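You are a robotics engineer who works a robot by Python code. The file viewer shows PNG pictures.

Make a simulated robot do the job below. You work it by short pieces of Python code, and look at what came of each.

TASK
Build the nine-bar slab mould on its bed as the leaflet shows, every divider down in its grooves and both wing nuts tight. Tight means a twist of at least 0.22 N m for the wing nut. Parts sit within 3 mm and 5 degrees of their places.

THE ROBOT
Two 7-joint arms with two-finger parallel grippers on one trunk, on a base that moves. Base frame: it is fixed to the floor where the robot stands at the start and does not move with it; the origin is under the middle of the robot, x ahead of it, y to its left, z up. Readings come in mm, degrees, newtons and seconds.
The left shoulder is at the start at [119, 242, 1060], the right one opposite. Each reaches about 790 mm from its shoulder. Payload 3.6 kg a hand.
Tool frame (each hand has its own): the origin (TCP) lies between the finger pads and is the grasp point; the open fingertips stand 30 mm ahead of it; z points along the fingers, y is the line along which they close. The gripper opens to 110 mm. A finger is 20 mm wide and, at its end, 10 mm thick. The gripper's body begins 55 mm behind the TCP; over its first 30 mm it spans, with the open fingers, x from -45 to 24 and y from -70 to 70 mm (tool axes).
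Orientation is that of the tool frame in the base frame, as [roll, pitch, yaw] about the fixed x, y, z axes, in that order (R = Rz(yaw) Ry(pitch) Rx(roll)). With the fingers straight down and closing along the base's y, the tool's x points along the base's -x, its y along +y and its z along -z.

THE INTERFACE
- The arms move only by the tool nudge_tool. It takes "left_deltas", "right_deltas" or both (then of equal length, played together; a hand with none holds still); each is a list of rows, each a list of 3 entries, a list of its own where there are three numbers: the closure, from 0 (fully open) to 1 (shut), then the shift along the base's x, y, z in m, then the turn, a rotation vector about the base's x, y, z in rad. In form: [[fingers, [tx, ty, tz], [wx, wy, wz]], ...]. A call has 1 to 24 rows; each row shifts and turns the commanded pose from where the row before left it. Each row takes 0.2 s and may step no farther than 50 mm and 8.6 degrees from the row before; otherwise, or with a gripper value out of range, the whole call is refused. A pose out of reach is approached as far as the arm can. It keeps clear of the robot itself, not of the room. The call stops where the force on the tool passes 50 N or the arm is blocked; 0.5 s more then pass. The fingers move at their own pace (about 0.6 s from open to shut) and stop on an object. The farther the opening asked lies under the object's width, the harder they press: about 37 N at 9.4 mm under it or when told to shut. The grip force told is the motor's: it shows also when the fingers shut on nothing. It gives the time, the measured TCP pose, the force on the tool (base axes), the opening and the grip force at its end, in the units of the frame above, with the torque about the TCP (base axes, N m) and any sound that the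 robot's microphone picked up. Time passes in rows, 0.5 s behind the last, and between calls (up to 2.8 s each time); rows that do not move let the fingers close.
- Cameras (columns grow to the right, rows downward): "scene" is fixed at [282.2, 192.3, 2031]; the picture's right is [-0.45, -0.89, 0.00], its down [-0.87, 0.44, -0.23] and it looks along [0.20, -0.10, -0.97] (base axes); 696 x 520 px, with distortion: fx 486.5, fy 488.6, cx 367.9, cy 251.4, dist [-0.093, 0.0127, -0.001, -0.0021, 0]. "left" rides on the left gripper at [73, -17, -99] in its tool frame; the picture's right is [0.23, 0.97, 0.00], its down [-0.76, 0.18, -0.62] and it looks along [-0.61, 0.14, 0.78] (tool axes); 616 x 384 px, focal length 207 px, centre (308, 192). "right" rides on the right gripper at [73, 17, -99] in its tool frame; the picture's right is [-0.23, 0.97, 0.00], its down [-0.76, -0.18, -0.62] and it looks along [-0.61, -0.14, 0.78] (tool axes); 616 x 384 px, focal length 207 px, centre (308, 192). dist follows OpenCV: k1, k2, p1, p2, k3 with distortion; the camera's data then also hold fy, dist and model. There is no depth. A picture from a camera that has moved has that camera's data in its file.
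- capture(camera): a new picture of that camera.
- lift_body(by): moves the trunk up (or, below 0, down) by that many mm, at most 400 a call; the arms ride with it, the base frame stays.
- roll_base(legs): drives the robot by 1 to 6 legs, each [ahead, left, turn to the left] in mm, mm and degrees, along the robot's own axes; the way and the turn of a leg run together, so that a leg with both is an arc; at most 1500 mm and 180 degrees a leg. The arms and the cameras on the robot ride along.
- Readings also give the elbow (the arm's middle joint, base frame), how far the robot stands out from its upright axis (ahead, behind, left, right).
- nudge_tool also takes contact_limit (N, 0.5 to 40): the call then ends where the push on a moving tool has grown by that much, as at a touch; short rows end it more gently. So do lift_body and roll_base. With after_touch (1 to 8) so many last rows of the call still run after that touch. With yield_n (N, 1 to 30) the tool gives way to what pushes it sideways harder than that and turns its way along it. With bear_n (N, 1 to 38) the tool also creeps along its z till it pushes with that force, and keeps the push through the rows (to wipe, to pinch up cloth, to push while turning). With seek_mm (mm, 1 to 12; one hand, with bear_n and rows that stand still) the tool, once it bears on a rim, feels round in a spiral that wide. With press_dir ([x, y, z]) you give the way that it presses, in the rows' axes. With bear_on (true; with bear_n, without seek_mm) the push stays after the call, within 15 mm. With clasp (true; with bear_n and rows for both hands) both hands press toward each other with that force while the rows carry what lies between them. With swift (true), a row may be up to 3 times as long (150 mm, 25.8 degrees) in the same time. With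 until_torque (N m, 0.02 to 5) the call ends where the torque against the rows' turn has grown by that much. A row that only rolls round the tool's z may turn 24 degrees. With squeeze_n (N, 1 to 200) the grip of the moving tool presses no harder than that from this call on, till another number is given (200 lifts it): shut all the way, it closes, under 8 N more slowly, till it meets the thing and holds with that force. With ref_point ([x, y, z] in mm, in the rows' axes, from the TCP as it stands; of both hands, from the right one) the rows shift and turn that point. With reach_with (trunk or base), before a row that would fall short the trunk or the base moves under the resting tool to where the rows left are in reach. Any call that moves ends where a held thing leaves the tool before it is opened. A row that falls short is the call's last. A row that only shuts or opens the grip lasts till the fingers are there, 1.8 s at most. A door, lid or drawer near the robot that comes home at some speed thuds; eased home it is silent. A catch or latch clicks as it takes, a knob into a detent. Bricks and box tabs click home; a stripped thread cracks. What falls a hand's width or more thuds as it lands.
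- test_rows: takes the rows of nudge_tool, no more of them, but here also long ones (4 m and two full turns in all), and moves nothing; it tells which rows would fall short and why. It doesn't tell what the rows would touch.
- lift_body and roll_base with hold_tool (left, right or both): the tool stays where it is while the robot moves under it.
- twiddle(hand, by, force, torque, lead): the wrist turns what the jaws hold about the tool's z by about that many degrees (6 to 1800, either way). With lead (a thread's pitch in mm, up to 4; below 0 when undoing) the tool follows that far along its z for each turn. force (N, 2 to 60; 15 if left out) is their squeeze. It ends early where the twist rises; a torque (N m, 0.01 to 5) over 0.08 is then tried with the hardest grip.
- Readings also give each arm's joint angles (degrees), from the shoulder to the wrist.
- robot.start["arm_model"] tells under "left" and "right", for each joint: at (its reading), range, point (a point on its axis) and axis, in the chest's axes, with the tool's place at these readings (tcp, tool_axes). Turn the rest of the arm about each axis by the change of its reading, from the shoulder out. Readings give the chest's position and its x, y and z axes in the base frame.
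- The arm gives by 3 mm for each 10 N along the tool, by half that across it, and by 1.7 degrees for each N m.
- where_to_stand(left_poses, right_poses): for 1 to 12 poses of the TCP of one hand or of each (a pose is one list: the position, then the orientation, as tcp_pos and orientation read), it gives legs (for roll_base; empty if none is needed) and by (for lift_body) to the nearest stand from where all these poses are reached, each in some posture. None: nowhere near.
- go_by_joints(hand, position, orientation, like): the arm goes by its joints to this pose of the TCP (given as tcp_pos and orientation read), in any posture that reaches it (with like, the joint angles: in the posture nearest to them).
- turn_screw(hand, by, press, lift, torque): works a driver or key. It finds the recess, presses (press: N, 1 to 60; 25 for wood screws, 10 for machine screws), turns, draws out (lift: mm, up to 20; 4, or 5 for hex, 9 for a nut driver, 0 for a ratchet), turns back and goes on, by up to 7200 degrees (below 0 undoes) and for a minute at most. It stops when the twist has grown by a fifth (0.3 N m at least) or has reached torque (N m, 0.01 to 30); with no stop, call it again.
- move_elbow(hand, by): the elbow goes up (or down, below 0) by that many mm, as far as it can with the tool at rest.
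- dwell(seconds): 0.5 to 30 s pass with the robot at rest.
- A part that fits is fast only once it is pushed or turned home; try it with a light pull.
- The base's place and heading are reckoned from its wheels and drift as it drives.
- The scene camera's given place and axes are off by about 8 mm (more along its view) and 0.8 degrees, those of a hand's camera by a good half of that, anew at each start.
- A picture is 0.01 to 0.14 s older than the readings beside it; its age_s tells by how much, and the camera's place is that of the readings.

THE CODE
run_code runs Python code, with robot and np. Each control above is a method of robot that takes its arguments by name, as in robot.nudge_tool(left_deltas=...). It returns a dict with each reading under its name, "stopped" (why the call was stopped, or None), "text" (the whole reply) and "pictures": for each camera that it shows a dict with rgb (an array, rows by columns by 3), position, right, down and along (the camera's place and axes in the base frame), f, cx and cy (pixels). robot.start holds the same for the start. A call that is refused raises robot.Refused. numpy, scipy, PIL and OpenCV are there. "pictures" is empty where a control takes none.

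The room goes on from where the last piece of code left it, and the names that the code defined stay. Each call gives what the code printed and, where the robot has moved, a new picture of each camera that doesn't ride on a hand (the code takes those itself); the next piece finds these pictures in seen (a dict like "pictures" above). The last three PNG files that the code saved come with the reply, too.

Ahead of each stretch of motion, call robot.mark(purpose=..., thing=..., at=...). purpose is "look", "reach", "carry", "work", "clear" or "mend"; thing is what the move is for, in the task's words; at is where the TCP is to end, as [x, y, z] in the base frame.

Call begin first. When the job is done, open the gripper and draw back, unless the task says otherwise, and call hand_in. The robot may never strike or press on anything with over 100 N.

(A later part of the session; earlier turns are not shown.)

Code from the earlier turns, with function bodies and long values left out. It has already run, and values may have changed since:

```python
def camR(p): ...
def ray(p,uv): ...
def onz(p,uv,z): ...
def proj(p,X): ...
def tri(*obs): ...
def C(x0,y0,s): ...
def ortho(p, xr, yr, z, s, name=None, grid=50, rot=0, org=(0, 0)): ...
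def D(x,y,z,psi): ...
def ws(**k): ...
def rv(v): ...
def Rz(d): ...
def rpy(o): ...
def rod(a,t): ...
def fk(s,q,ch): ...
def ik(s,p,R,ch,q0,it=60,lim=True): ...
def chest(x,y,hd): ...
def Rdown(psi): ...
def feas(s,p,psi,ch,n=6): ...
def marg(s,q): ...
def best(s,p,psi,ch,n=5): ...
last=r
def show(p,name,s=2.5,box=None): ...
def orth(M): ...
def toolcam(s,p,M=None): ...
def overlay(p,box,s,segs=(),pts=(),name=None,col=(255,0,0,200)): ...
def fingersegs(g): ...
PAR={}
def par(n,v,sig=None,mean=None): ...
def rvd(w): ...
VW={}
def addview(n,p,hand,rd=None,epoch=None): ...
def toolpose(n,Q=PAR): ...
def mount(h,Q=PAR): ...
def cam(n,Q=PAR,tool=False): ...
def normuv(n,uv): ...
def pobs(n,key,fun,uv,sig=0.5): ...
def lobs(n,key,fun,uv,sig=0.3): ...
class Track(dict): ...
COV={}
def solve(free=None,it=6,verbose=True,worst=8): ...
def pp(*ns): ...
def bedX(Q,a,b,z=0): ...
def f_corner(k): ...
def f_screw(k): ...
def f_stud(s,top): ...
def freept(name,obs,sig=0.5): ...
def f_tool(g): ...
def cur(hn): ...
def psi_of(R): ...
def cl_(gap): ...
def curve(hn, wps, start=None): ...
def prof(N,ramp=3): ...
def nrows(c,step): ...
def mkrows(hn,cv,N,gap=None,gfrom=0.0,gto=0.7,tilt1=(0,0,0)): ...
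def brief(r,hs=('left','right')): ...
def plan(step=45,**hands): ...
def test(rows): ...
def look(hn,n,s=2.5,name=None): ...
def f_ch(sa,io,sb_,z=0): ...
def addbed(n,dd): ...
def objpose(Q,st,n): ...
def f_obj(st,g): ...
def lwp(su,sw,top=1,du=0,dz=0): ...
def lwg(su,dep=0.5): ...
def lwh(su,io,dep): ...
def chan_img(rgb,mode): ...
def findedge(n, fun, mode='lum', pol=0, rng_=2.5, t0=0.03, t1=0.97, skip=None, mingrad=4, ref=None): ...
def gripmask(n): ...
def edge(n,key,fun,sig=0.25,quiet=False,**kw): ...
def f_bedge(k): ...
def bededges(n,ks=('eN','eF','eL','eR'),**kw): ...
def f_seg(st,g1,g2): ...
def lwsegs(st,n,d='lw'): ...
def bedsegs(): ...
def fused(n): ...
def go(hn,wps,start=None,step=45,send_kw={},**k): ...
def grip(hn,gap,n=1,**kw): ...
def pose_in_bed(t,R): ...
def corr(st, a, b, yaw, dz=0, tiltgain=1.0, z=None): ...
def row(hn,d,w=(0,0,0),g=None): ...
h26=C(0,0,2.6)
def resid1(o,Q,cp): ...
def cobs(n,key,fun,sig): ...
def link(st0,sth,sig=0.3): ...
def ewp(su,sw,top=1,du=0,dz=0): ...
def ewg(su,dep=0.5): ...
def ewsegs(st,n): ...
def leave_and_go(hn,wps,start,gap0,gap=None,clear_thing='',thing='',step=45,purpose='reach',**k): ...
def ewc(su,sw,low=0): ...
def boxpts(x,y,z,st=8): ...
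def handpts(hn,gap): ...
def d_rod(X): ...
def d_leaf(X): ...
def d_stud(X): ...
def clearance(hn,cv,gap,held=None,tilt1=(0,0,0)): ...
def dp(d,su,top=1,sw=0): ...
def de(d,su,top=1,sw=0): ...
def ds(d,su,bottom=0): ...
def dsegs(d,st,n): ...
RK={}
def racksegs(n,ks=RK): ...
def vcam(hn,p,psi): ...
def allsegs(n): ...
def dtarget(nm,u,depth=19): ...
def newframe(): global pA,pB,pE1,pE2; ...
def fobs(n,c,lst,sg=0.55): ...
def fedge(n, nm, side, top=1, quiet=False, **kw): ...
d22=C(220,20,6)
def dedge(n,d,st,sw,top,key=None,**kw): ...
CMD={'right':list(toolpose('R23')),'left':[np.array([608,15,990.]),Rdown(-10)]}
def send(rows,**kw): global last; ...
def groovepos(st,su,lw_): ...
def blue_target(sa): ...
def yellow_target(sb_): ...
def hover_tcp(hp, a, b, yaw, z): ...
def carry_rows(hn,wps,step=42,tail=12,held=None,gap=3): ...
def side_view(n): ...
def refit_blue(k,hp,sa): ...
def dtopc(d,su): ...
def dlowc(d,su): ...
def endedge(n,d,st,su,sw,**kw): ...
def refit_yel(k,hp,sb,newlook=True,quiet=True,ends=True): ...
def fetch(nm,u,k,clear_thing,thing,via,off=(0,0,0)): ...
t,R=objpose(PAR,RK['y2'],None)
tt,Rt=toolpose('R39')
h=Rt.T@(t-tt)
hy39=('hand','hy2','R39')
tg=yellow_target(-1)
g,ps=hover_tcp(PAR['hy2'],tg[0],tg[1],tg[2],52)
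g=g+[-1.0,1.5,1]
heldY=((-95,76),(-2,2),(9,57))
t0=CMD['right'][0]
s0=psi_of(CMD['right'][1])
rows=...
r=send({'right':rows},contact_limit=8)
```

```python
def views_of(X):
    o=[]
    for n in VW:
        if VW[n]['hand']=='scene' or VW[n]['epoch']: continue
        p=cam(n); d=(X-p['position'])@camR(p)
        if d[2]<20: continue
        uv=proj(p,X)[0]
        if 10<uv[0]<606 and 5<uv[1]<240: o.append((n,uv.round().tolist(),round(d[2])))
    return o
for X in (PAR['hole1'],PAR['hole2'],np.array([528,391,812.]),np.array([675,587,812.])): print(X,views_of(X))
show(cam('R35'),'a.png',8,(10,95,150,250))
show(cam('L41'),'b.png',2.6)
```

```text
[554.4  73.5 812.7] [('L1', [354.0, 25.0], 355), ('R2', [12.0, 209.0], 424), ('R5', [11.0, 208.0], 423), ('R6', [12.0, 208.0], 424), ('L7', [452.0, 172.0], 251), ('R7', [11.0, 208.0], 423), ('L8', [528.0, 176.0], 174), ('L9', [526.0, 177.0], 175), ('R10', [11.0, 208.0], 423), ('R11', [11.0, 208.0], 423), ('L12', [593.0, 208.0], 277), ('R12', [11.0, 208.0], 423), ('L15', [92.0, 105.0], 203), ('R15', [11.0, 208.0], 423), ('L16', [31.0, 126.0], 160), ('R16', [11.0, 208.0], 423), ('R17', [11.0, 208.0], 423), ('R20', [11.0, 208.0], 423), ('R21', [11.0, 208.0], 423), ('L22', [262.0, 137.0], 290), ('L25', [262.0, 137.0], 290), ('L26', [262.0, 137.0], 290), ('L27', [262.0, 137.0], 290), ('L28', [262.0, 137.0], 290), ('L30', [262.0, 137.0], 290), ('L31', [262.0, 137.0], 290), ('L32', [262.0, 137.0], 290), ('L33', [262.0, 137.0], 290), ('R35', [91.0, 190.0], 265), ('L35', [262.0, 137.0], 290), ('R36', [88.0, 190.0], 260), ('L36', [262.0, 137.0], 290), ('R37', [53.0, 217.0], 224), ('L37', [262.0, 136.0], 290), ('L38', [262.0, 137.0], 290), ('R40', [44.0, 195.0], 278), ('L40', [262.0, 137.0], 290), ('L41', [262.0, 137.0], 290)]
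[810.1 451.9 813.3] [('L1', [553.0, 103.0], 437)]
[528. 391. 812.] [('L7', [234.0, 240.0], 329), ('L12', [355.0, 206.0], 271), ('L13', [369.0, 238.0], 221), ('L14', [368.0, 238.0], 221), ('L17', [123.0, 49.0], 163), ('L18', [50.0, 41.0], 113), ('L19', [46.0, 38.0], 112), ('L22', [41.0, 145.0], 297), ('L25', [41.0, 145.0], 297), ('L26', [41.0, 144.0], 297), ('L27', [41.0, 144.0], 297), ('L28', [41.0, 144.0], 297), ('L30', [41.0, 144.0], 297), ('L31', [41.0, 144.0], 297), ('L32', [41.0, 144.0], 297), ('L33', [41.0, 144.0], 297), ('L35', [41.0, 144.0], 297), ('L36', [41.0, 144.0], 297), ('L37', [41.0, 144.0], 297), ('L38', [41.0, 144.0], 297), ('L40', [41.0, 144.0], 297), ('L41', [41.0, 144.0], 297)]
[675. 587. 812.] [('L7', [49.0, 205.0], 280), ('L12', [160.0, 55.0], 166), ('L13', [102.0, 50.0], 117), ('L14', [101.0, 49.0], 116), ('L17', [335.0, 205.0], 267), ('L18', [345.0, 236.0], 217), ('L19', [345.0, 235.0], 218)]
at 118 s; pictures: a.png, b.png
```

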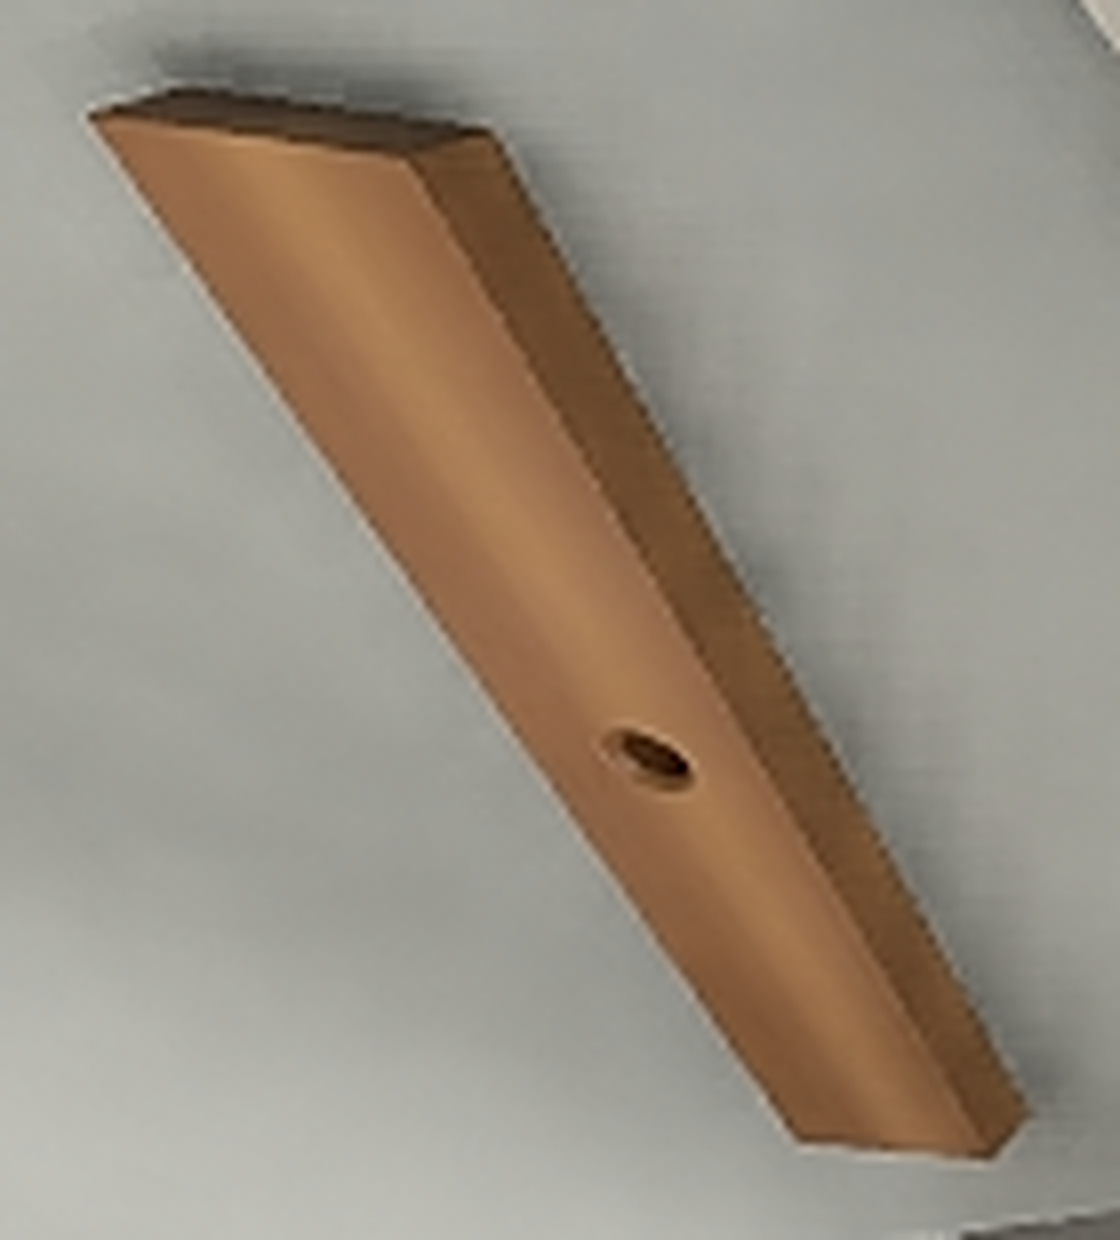

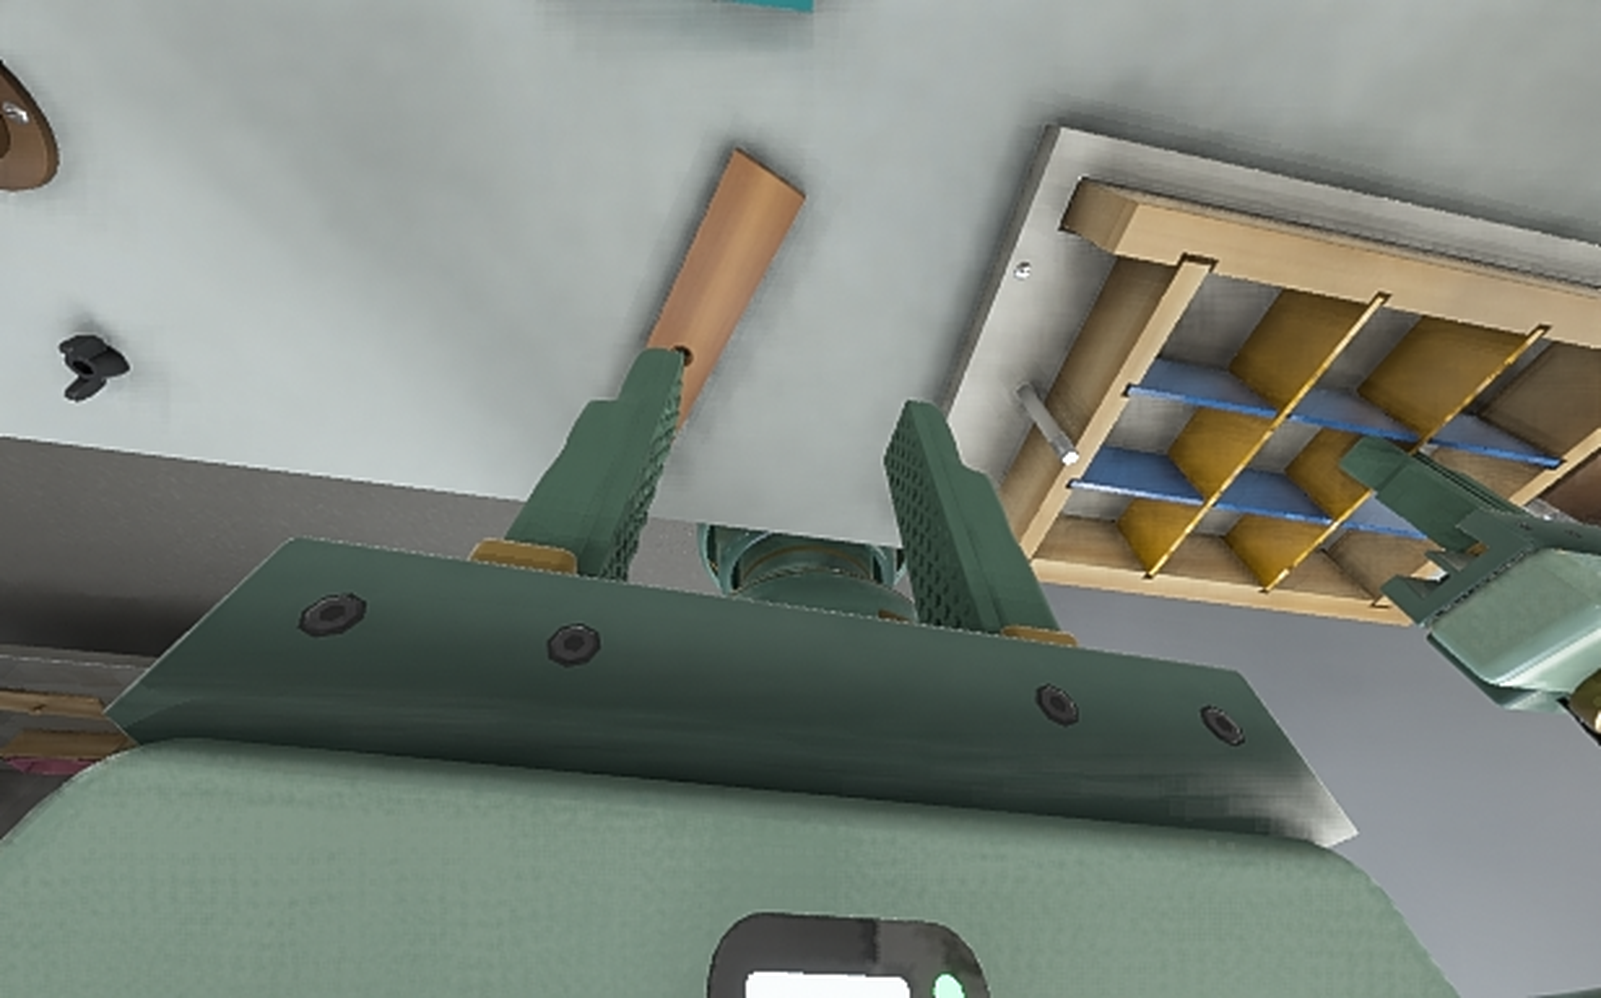

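```python
par('bar',[100,15,11,6.5]); par('c1',[554.4,73.5,-28]); c1=('table','c1')
def bp(su,sw,top): return lambda Q:(su*Q['bar'][0],sw*Q['bar'][1],top*Q['bar'][2])
def bh(top=1): return lambda Q:(0,0,top*Q['bar'][2])
cc=C(10,95,8)
for k,g,uv in [('fl',bp(1,1,1),(87,116)),('fr',bp(1,-1,1),(411,155)),('flb',bp(1,1,0),(178,88)),('frb',bp(1,-1,0),(495,130)),('nl',bp(-1,1,1),(797,1140)),('nr',bp(-1,-1,1),(992,1162)),('nrb',bp(-1,-1,0),(1033,1112)),('h',bh(),(650,759))]:
    pobs('R35','c1'+k,f_obj(c1,g),cc(*uv),0.5)
for k,g,uv in [('fl',bp(1,1,1),(735,149)),('fr',bp(1,-1,1),(805,197))]: pobs('L41','c1'+k,f_obj(c1,g),h26(*uv),0.6)
solve(verbose=True,it=4); pp('bar','c1') if False else print(PAR['bar'],PAR['c1'],COV['bar'],COV['c1'])
def bsegs(st,n):
    f=lambda *g:f_obj(st,lambda Q:[x(Q) for x in g])(PAR,n); o=[]
    for top in (0,1):
        for s in (-1,1): o.append(f(bp(-1,s,top),bp(1,s,top))); o.append(f(bp(s,-1,top),bp(s,1,top)))
    for su in (-1,1):
        for sw in (-1,1): o.append(f(bp(su,sw,0),bp(su,sw,1)))
    th=np.linspace(0,2*np.pi,13); r=PAR['bar'][3]; X=f_obj(st,lambda Q:[(r*np.cos(a),r*np.sin(a),Q['bar'][2]) for a in th])(PAR,n)
    return o+[X[i:i+2] for i in range(12)]
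overlay(cam('R35'),(10,95,150,250),8,bsegs(c1,None),name='a.png')
overlay(cam('L15'),(0,0,200,220),6,bsegs(c1,None),name='b.png')
overlay(cam('L1'),(480,40,616,170),8,[],[PAR['hole2']],name='c.png')
```

```text
n 1379 rms z 0.57
   ('L1', 'tip2') [-0.82, -2.14]
   ('R22', 'E1g1') [-0.71, 1.51]
   ('L22', 'cFL') [1.06, 0.3]
   ('L15', 'Ag1') [0.15, 1.42]
   ('L15', 'bR') [-0.95, -1.32]
   ('L15', 'E1g1') [-2.58, -0.01]
   ('L22', 'E2g1') [1.15, 0.41]
   ('L2', 'Ag') [0.52, 0.46]
[98.4 18.1 11.   6.5] [554.5  73.3 -28.6] [  0.4   0.2   0.4 316.2] [0.4 0.6 0.2]
at 118 s; pictures: a.png, b.png, c.png
```

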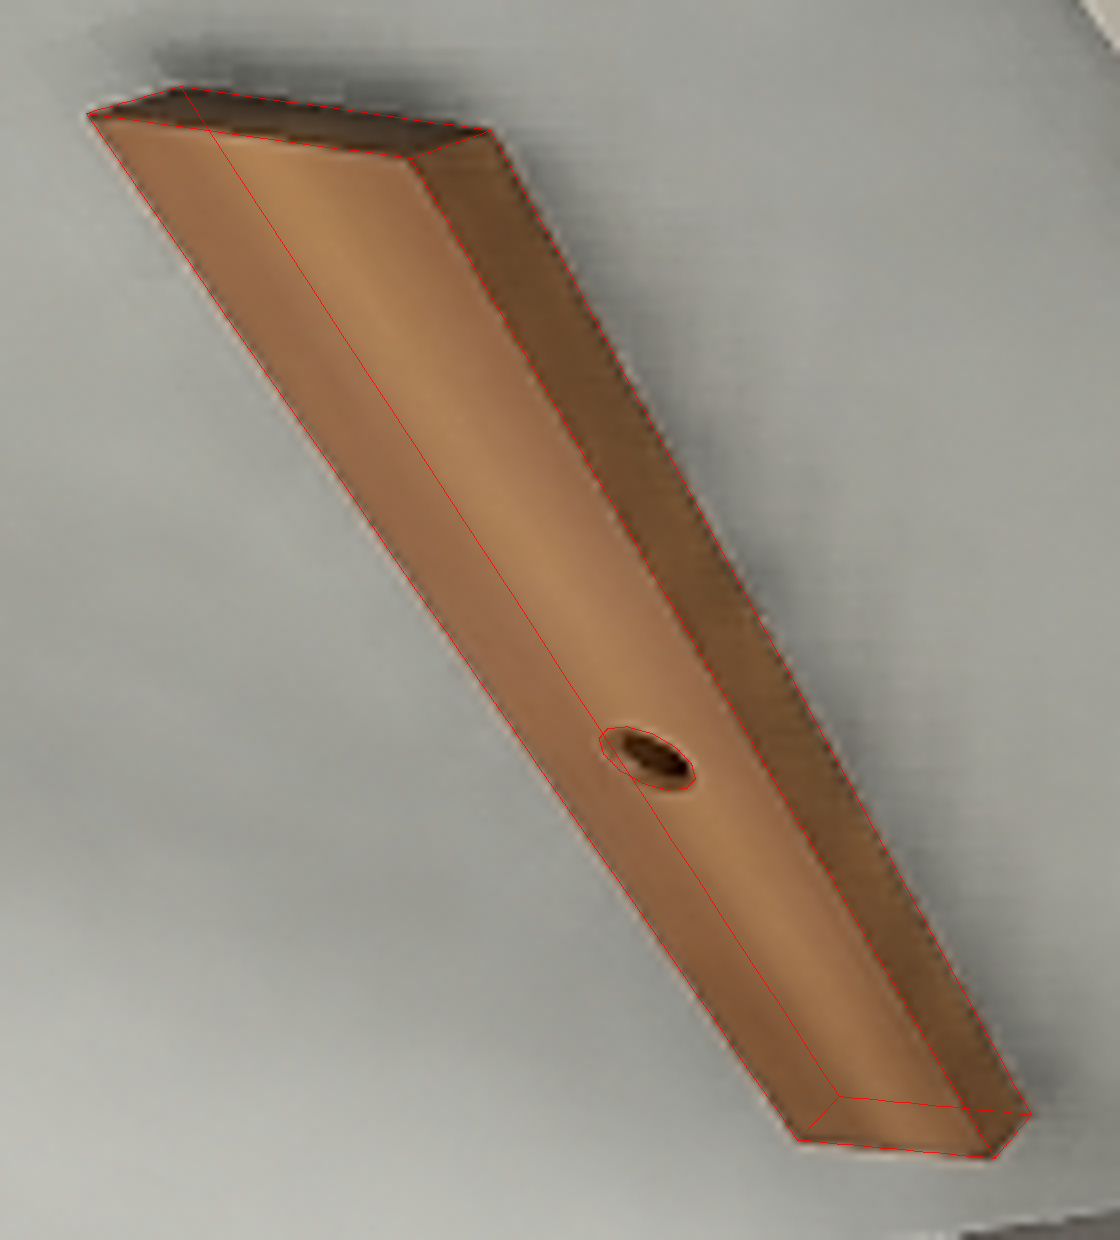

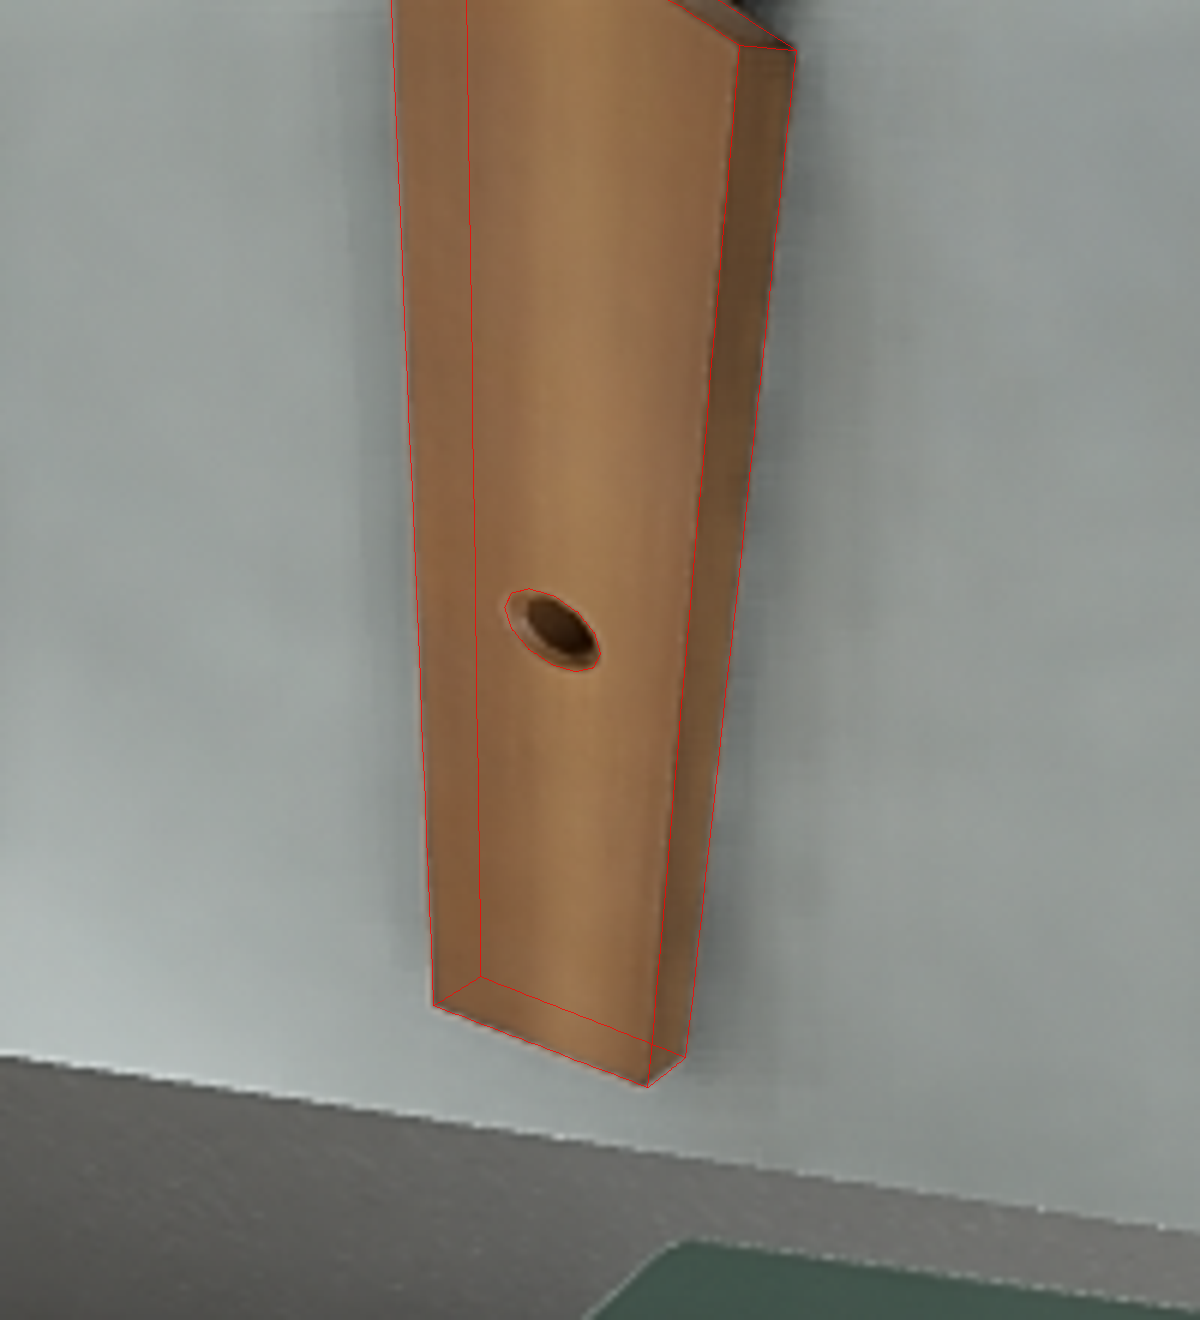

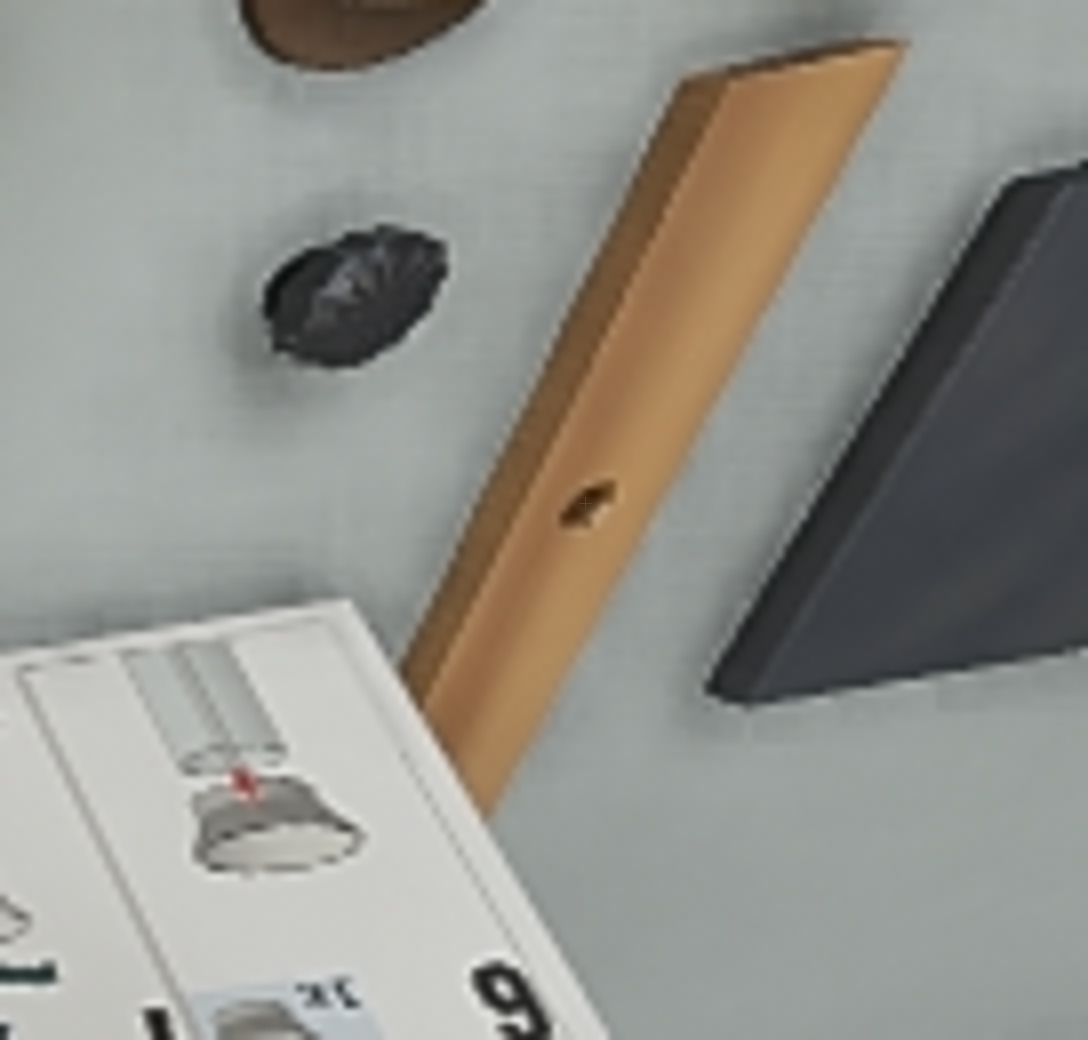

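```python
par('c2',[810,452,-7]); c2=('table','c2'); cc=C(480,40,8)
for k,g,uv in [('nrb',bp(-1,-1,0),(683,80)),('nr',bp(-1,-1,1),(730,77)),('nl',bp(-1,1,1),(909,43)),('h',bh(),(587,503))]: pobs('L1','c2'+k,f_obj(c2,g),cc(*uv),0.6)
solve(verbose=False,it=4); print(PAR['c2'],COV['c2'],PAR['bar'])
look('scene','S41')
overlay(cam('S41'),(130,170,280,340),7,bsegs(c2,None),name='a.png')
overlay(cam('L1'),(480,40,616,170),8,bsegs(c2,None),name='c.png')
ch=(np.array(last['chest position']),np.array(last['chest axes']).T)
def rep(s,p,psi):
    b=best(s,np.array(p,float),psi,ch,8); print(s,np.round(p).tolist(),psi,None if b is None else (round(b[0]),b[1].round().tolist(),b[2].round().tolist()))
u=Rz(-28.6)@[1,0,0]
for uu in (-30,0,30):
    for s in ('right','left'): rep(s,np.r_[PAR['c1'][:2],834]+u*uu,-28.6)
for s in ('right','left'):
    for sb in (1,-1):
        for z in (905,930): rep(s,np.r_[bedX(PAR,0,sb*142.3)[:2],z],-7)
```

```text
[810.8 452.6  -6.5] [0.9 1.2 0.7] [98.4 18.1 11.   6.5]
right [528.0, 88.0, 834.0] -28.6 None
left [528.0, 88.0, 834.0] -28.6 None
right [555.0, 73.0, 834.0] -28.6 None
left [555.0, 73.0, 834.0] -28.6 None
right [581.0, 59.0, 834.0] -28.6 None
left [581.0, 59.0, 834.0] -28.6 None
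right [545.0, -115.0, 905.0] -7 (14, [111.0, -9.0, -89.0, 90.0, -120.0, 110.0, 41.0], [414.0, -373.0, 1091.0])
right [545.0, -115.0, 930.0] -7 (14, [119.0, -9.0, -91.0, 89.0, -110.0, 105.0, 42.0], [409.0, -370.0, 1130.0])
right [509.0, -397.0, 905.0] -7 (39, [114.0, 35.0, -94.0, 105.0, -118.0, 107.0, 12.0], [269.0, -558.0, 1099.0])
right [509.0, -397.0, 930.0] -7 (40, [119.0, 34.0, -96.0, 104.0, -113.0, 107.0, 11.0], [267.0, -555.0, 1122.0])
left [545.0, -115.0, 905.0] -7 (14, [120.0, 38.0, -98.0, 130.0, -112.0, 101.0, 83.0], [667.0, 146.0, 1123.0])
left [545.0, -115.0, 930.0] -7 (15, [118.0, 39.0, -90.0, 129.0, -114.0, 109.0, 79.0], [668.0, 147.0, 1115.0])
left [509.0, -397.0, 905.0] -7 (9, [111.0, -14.0, -90.0, 61.0, -122.0, 111.0, 63.0], [560.0, -112.0, 1087.0])
left [509.0, -397.0, 930.0] -7 (8, [114.0, -15.0, -89.0, 60.0, -121.0, 114.0, 61.0], [557.0, -112.0, 1102.0])
at 118 s; pictures: a.png, c.png
```

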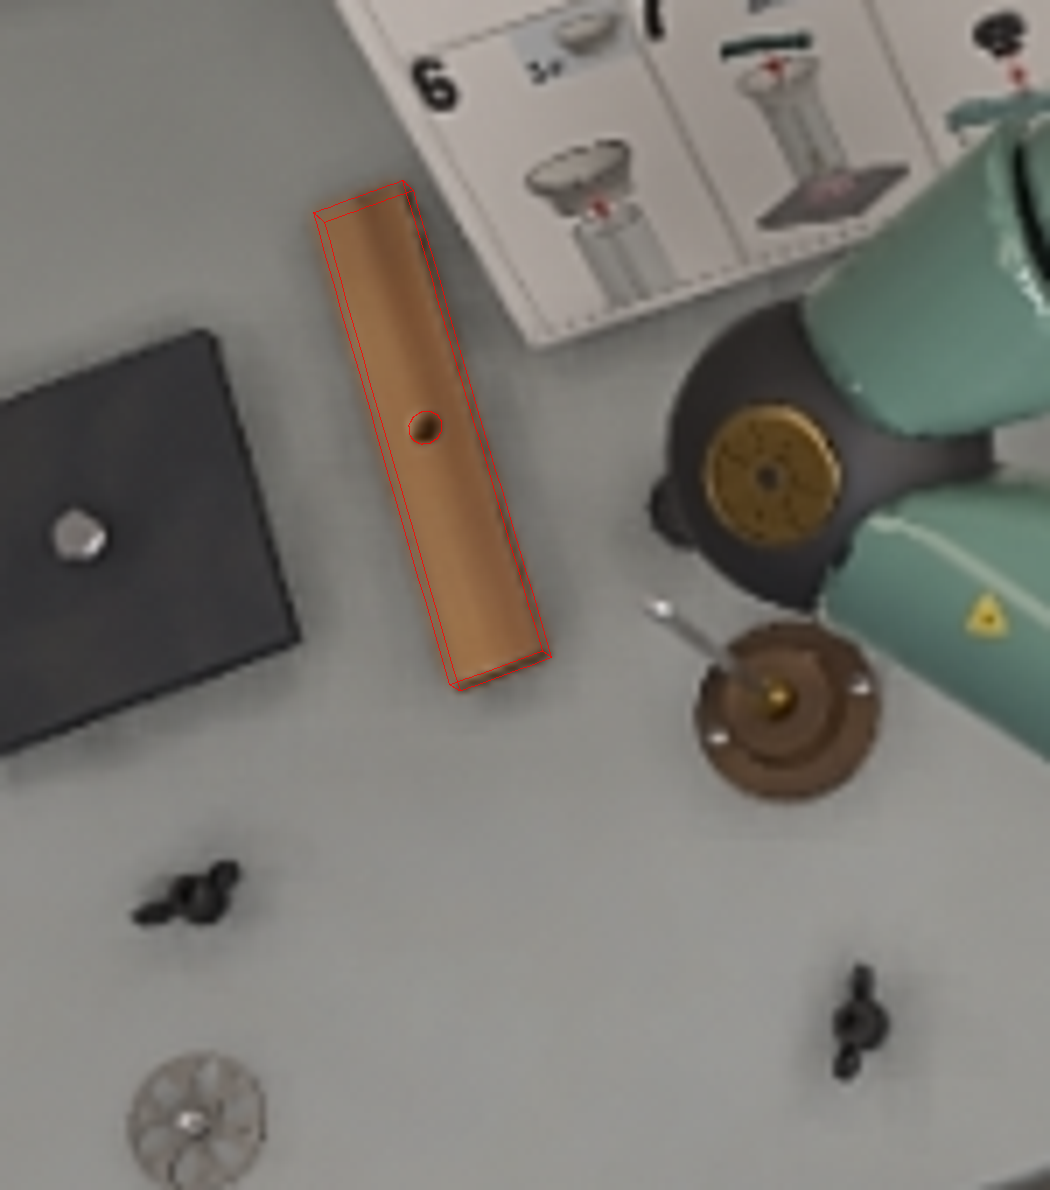

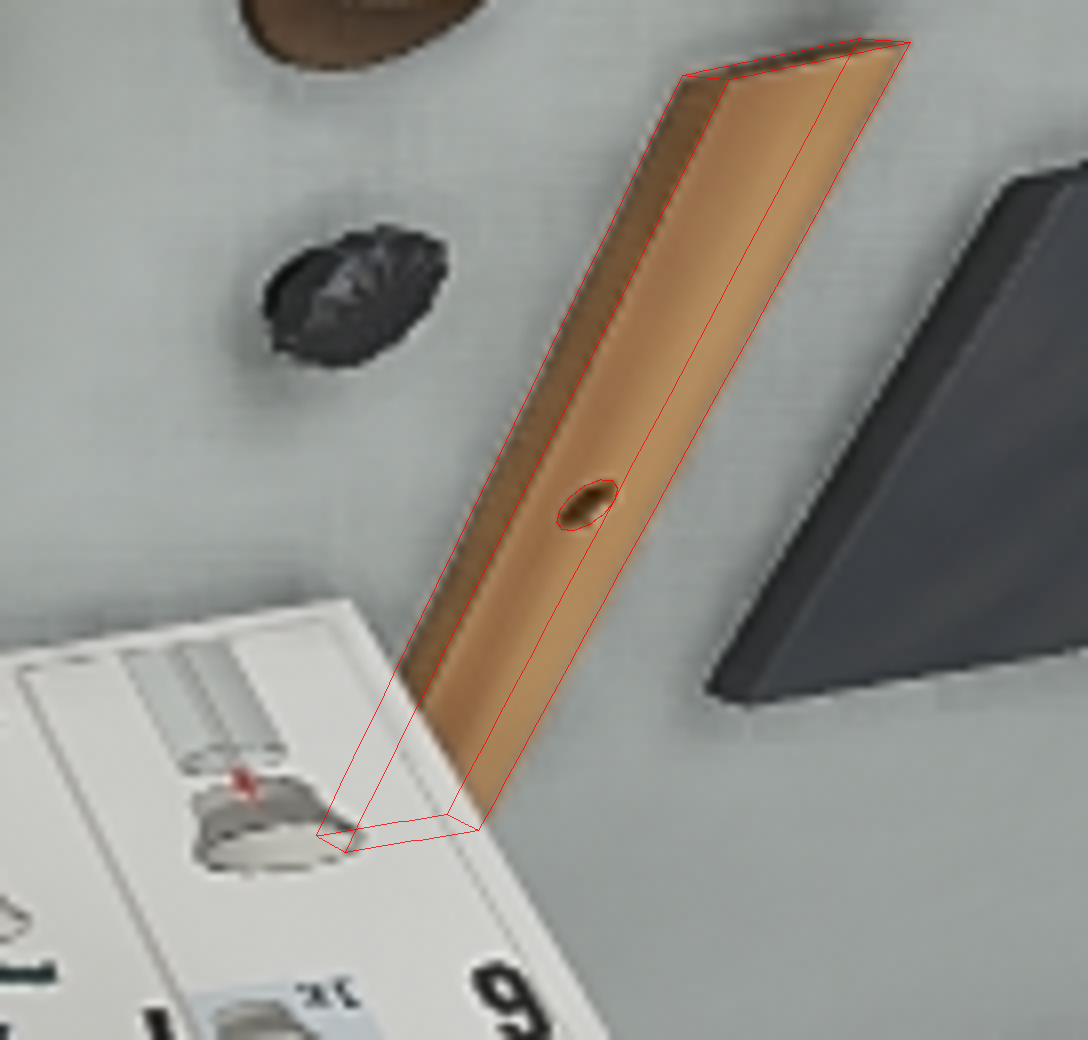

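```python
for uu in (45,55,65,75):
    for z in (834,900,940): rep('left',np.r_[PAR['c1'][:2],z]+u*uu,-28.6)
print()
for sb in (1,-1):
    for a,ps in ((58,-7),(35,-7),(-35,173),(0,-7),(0,-52),(0,38)):
        rep('left',np.r_[bedX(PAR,a,sb*142.3)[:2],900],ps)
print()
u2=Rz(-6.5)@[1,0,0]
for uu in (-35,-50):
    for z in (834,950): rep('left',np.r_[PAR['c2'][:2],z]+u2*uu,173.5); rep('left',np.r_[PAR['c2'][:2],z]+u2*uu,-6.5)
for p in ((528,391,834),(675,587,834)):
    for ps in (-33,57,147,-123,90,-90,0,180): rep('left',p,ps)
p=vcam('right',(575,-620,940),-7)
print(proj(p,np.array([bedX(PAR,0,s*142.3,62) for s in (1,-1)]+[bedX(PAR,a,-142.3,55) for a in (98,-98)])))
```

```text
left [594.0, 52.0, 834.0] -28.6 (1, [106.0, 78.0, -100.0, 143.0, -129.0, 101.0, 35.0], [592.0, 339.0, 1058.0])
left [594.0, 52.0, 900.0] -28.6 (1, [129.0, 78.0, -108.0, 143.0, -118.0, 108.0, 31.0], [588.0, 341.0, 1090.0])
left [594.0, 52.0, 940.0] -28.6 (3, [88.0, 75.0, -53.0, 141.0, -127.0, 134.0, 19.0], [600.0, 329.0, 1047.0])
left [603.0, 47.0, 834.0] -28.6 (3, [124.0, 76.0, -119.0, 141.0, -125.0, 95.0, 38.0], [599.0, 331.0, 1081.0])
left [603.0, 47.0, 900.0] -28.6 (3, [137.0, 76.0, -117.0, 141.0, -116.0, 105.0, 32.0], [591.0, 336.0, 1103.0])
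left [603.0, 47.0, 940.0] -28.6 (5, [144.0, 75.0, -115.0, 139.0, -111.0, 111.0, 28.0], [588.0, 336.0, 1118.0])
left [612.0, 42.0, 834.0] -28.6 (6, [124.0, 74.0, -118.0, 138.0, -124.0, 94.0, 37.0], [603.0, 326.0, 1082.0])
left [612.0, 42.0, 900.0] -28.6 (5, [149.0, 72.0, -131.0, 139.0, -111.0, 98.0, 33.0], [592.0, 328.0, 1128.0])
left [612.0, 42.0, 940.0] -28.6 (7, [148.0, 73.0, -120.0, 137.0, -109.0, 108.0, 28.0], [590.0, 331.0, 1127.0])
left [620.0, 37.0, 834.0] -28.6 (8, [131.0, 72.0, -127.0, 136.0, -120.0, 90.0, 38.0], [608.0, 317.0, 1098.0])
left [620.0, 37.0, 900.0] -28.6 (7, [142.0, 72.0, -124.0, 137.0, -113.0, 100.0, 32.0], [598.0, 325.0, 1119.0])
left [620.0, 37.0, 940.0] -28.6 (9, [91.0, 72.0, -58.0, 135.0, -130.0, 135.0, 15.0], [612.0, 314.0, 1046.0])

left [602.0, -122.0, 900.0] -7 (24, [115.0, 41.0, -95.0, 120.0, -117.0, 106.0, 69.0], [670.0, 159.0, 1099.0])
left [579.0, -119.0, 900.0] -7 (19, [120.0, 40.0, -100.0, 125.0, -113.0, 101.0, 75.0], [667.0, 155.0, 1118.0])
left [510.0, -110.0, 900.0] 173 (9, [101.0, 35.0, -79.0, 135.0, -129.0, 122.0, -99.0], [673.0, 125.0, 1046.0])
left [545.0, -115.0, 900.0] -7 (14, [110.0, 39.0, -89.0, 130.0, -121.0, 111.0, 79.0], [672.0, 145.0, 1083.0])
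left [545.0, -115.0, 900.0] -52 (14, [121.0, 38.0, -100.0, 130.0, -111.0, 98.0, 39.0], [666.0, 145.0, 1126.0])
left [545.0, -115.0, 900.0] 38 (14, [120.0, 38.0, -99.0, 130.0, -112.0, 100.0, 128.0], [668.0, 146.0, 1121.0])
left [567.0, -404.0, 900.0] -7 (8, [111.0, -15.0, -92.0, 48.0, -120.0, 110.0, 51.0], [556.0, -115.0, 1085.0])
left [544.0, -402.0, 900.0] -7 (9, [110.0, -14.0, -90.0, 54.0, -122.0, 111.0, 56.0], [560.0, -113.0, 1082.0])
left [475.0, -393.0, 900.0] 173 (8, [109.0, -15.0, -88.0, 66.0, -125.0, 113.0, -112.0], [557.0, -115.0, 1077.0])
left [509.0, -397.0, 900.0] -7 (9, [111.0, -14.0, -92.0, 61.0, -120.0, 109.0, 64.0], [560.0, -112.0, 1087.0])
left [509.0, -397.0, 900.0] -52 (9, [110.0, -14.0, -90.0, 61.0, -122.0, 111.0, 18.0], [560.0, -112.0, 1083.0])
left [509.0, -397.0, 900.0] 38 (9, [112.0, -14.0, -93.0, 61.0, -117.0, 108.0, 109.0], [559.0, -112.0, 1093.0])

left [776.0, 457.0, 834.0] 173.5 (44, [56.0, 103.0, -65.0, 68.0, -96.0, 86.0, 143.0], [502.0, 404.0, 1103.0])
left [776.0, 457.0, 834.0] -6.5 (46, [91.0, 101.0, -88.0, 68.0, -112.0, 96.0, -39.0], [494.0, 411.0, 1071.0])
left [776.0, 457.0, 950.0] 173.5 (41, [68.0, 104.0, -50.0, 66.0, -123.0, 118.0, 130.0], [492.0, 409.0, 1109.0])
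left [776.0, 457.0, 950.0] -6.5 (40, [69.0, 103.0, -51.0, 66.0, -124.0, 118.0, -50.0], [492.0, 409.0, 1107.0])
left [761.0, 458.0, 834.0] 173.5 (43, [77.0, 104.0, -80.0, 72.0, -104.0, 90.0, 144.0], [483.0, 415.0, 1090.0])
left [761.0, 458.0, 834.0] -6.5 (43, [83.0, 104.0, -83.0, 72.0, -107.0, 92.0, -36.0], [481.0, 416.0, 1084.0])
left [761.0, 458.0, 950.0] 173.5 (40, [70.0, 107.0, -55.0, 70.0, -119.0, 115.0, 132.0], [476.0, 414.0, 1117.0])
left [761.0, 458.0, 950.0] -6.5 (39, [68.0, 108.0, -54.0, 70.0, -117.0, 114.0, -47.0], [476.0, 414.0, 1120.0])
left [528, 391, 834] -33 (0, [97.0, 147.0, -98.0, 128.0, -118.0, 90.0, -48.0], [249.0, 419.0, 1097.0])
left [528, 391, 834] 57 (2, [71.0, 145.0, -95.0, 128.0, -99.0, 62.0, 51.0], [294.0, 405.0, 1195.0])
left [528, 391, 834] 147 (3, [66.0, 144.0, -95.0, 128.0, -95.0, 57.0, 141.0], [307.0, 399.0, 1210.0])
left [528, 391, 834] -123 (2, [82.0, 145.0, -96.0, 128.0, -106.0, 73.0, -132.0], [273.0, 413.0, 1159.0])
left [528, 391, 834] 90 (3, [52.0, 144.0, -93.0, 128.0, -83.0, 43.0, 84.0], [346.0, 380.0, 1249.0])
left [528, 391, 834] -90 (2, [74.0, 145.0, -96.0, 128.0, -101.0, 65.0, -97.0], [288.0, 407.0, 1186.0])
left [528, 391, 834] 0 (4, [39.0, 143.0, -91.0, 128.0, -67.0, 31.0, -12.0], [387.0, 357.0, 1275.0])
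left [528, 391, 834] 180 (2, [77.0, 145.0, -96.0, 128.0, -103.0, 68.0, 172.0], [282.0, 410.0, 1175.0])
left [675, 587, 834] -33 (36, [77.0, 111.0, -93.0, 56.0, -87.0, 85.0, -87.0], [447.0, 426.0, 1103.0])
left [675, 587, 834] 57 (36, [56.0, 111.0, -89.0, 56.0, -68.0, 77.0, 1.0], [466.0, 416.0, 1128.0])
left [675, 587, 834] 147 None
left [675, 587, 834] -123 None
left [675, 587, 834] 90 (35, [84.0, 112.0, -95.0, 56.0, -94.0, 88.0, 36.0], [442.0, 429.0, 1093.0])
left [675, 587, 834] -90 (36, [72.0, 111.0, -93.0, 56.0, -83.0, 83.0, -145.0], [451.0, 424.0, 1109.0])
left [675, 587, 834] 0 (36, [71.0, 111.0, -92.0, 56.0, -82.0, 82.0, -55.0], [452.0, 424.0, 1111.0])
left [675, 587, 834] 180 None
[[-19.9 273.5]
 [156.  247.4]
 [ 92.7 179.7]
 [201.  282.2]]
at 118 s; pictures: none, as the robot has not moved
```

```python
def longrows(hn,wps):
    p,R=CMD[hn]; p=p.copy(); ps=psi_of(R); rows=[]
    for w in wps:
        rows.append(row(hn,np.array(w[:3],float)-p,[0,0,np.radians(w[3]-ps)])); p=np.array(w[:3],float); ps=w[3]
    return {hn:rows}
SL=bedX(PAR,0,142.3); SR=bedX(PAR,0,-142.3); print(SL,SR)
for uu in (35,45,55):
    g=PAR['c1'][:2]+u[:2]*uu
    test(longrows('left',[(g[0],g[1],900,-28.6),(g[0],g[1],833,-28.6),(g[0],g[1],900,-28.6),(600,-50,940,-15),(600,-122,930,-7),(600,-122,893,-7)]))
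test(longrows('left',[(640,150,1020,-20),(560,330,1020,-33),(528,391,940,-33),(528,391,832,-33),(528,391,940,-33)]))
r=robot.where_to_stand(left_poses=[[528,391,832,180,0,-33],[509,-397,900,180,0,-7],[545,-115,900,180,0,-7],[776,457,833,180,0,173],[675,587,832,180,0,0],[581,59,833,180,0,-28.6]]); print(r['text'])
```

```text
[ 544.6 -114.8  819.4] [ 509.3 -397.2  819.4]
6 rows: left hand would fall short: row 1, 2, 3 (row 1: joint 4 at its end (1 is at the shoulder); short by 11.0 mm and 2.0 degrees; another posture of the arm reaches the last pose; with reach_with the robot looks for a place from which the rows are in reach)
6 rows: every row is in reach
6 rows: every row is in reach
5 rows: left hand would fall short: row 4, 5 (row 4: joint 2, 5 at its end (1 is at the shoulder); short by 60.0 mm and 0.0 degrees; another posture of the arm reaches the last pose; with reach_with the robot looks for a place from which the rows are in reach)
legs: [[75.0, 150.0, 0.0], [0.0, 0.0, -30.0]]
by: 200.0
at 118 s; pictures: scene
```

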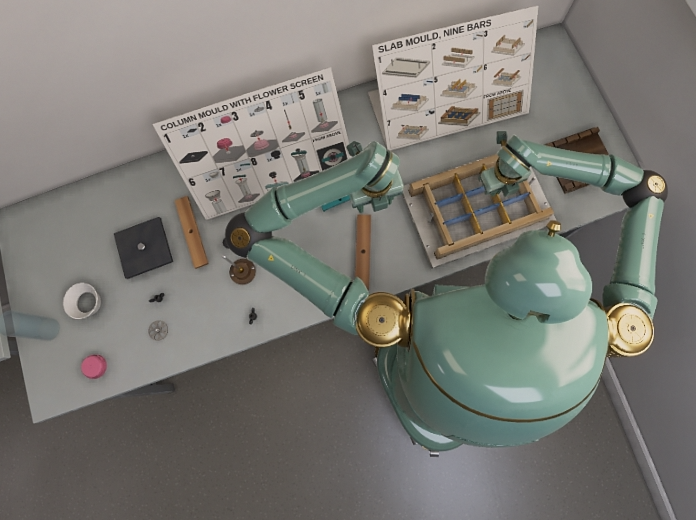

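```python
print(last['chest position'],last['chest axes'],robot.start['chest position'],robot.start['chest axes'])
A=np.array(last['chest axes']); print(np.degrees(np.arcsin(-A[0,2])), np.degrees(np.arcsin(0.278)), np.degrees(np.arcsin(-np.array(robot.start['chest axes'])[0,2])))
P={'n1':[528,391,832,180,0,-33],'SR':[509,-397,900,180,0,-7],'SL':[545,-115,900,180,0,-7],'b2':[780,456,833,180,0,-6.5],'n2':[675,587,832,180,0,0],'b1':[581,59,833,180,0,-28.6],'SRb':[479,-393,895,180,0,-7]}
for ks in (['n1'],['b1'],['SR'],['n1','SL'],['n1','SR'],['b1','SL'],['b2','SRb'],['n2','SR']):
    r=robot.where_to_stand(left_poses=[P[k] for k in ks]); print(ks,r['text'].replace('\n',' '))
```

```text
[221.1, -70.2, 1067.5] [[0.8275, -0.4897, -0.2748], [0.5092, 0.8606, -0.0002], [0.2366, -0.1398, 0.9615]] [100.8, -0.4, 1065.3] [[0.9608, 0.0, -0.2773], [0.0, 1.0, -0.0001], [0.2773, 0.0001, 0.9608]]
15.950095827091609 16.140874658518715 16.099126156587975
['n1'] legs: [] by: 0.0
['b1'] legs: [] by: 100.0
['SR'] legs: [[0.0, -75.0, 0.0], [0.0, 0.0, -15.0]] by: 0.0
['n1', 'SL'] legs: [] by: 0.0
['n1', 'SR'] legs: [[0.0, -75.0, 0.0], [0.0, 0.0, -15.0]] by: 0.0
['b1', 'SL'] legs: [] by: 100.0
['b2', 'SRb'] legs: [[150.0, 75.0, 0.0], [0.0, 0.0, -15.0]] by: 100.0
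['n2', 'SR'] legs: [[0.0, 150.0, 0.0], [0.0, 0.0, -30.0]] by: 0.0
at 118 s; pictures: scene
```

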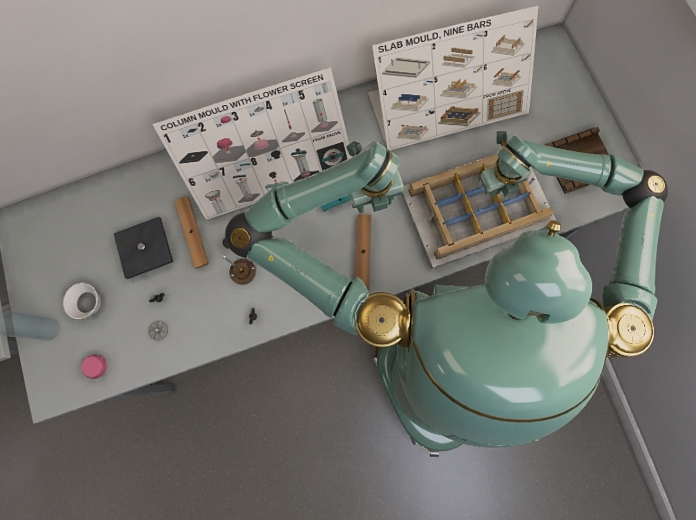

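```python
def both(L,Rr):
    a=longrows('left',L); b=longrows('right',Rr); n=max(len(L),len(Rr))
    for d,s in ((a,'left'),(b,'right')):
        while len(d[s])<n: d[s].append(row(s,[0,0,0]))
    return {**a,**b}
park=[(532,-297,940,-7),(575,-620,940,-7)]
L0=[(608,15,990,-10)]*2
test(both(L0+[(560,-115,960,-7),(540,-200,950,-7),(530,-260,950,-7),(520,-320,950,-7),(515,-360,950,-7),(509,-397,950,-7),(509,-397,895,-7),(479,-393,895,-7),(560,-404,895,-7)],park))
```

```text
11 rows: every row is in reach
at 118 s; pictures: scene
```

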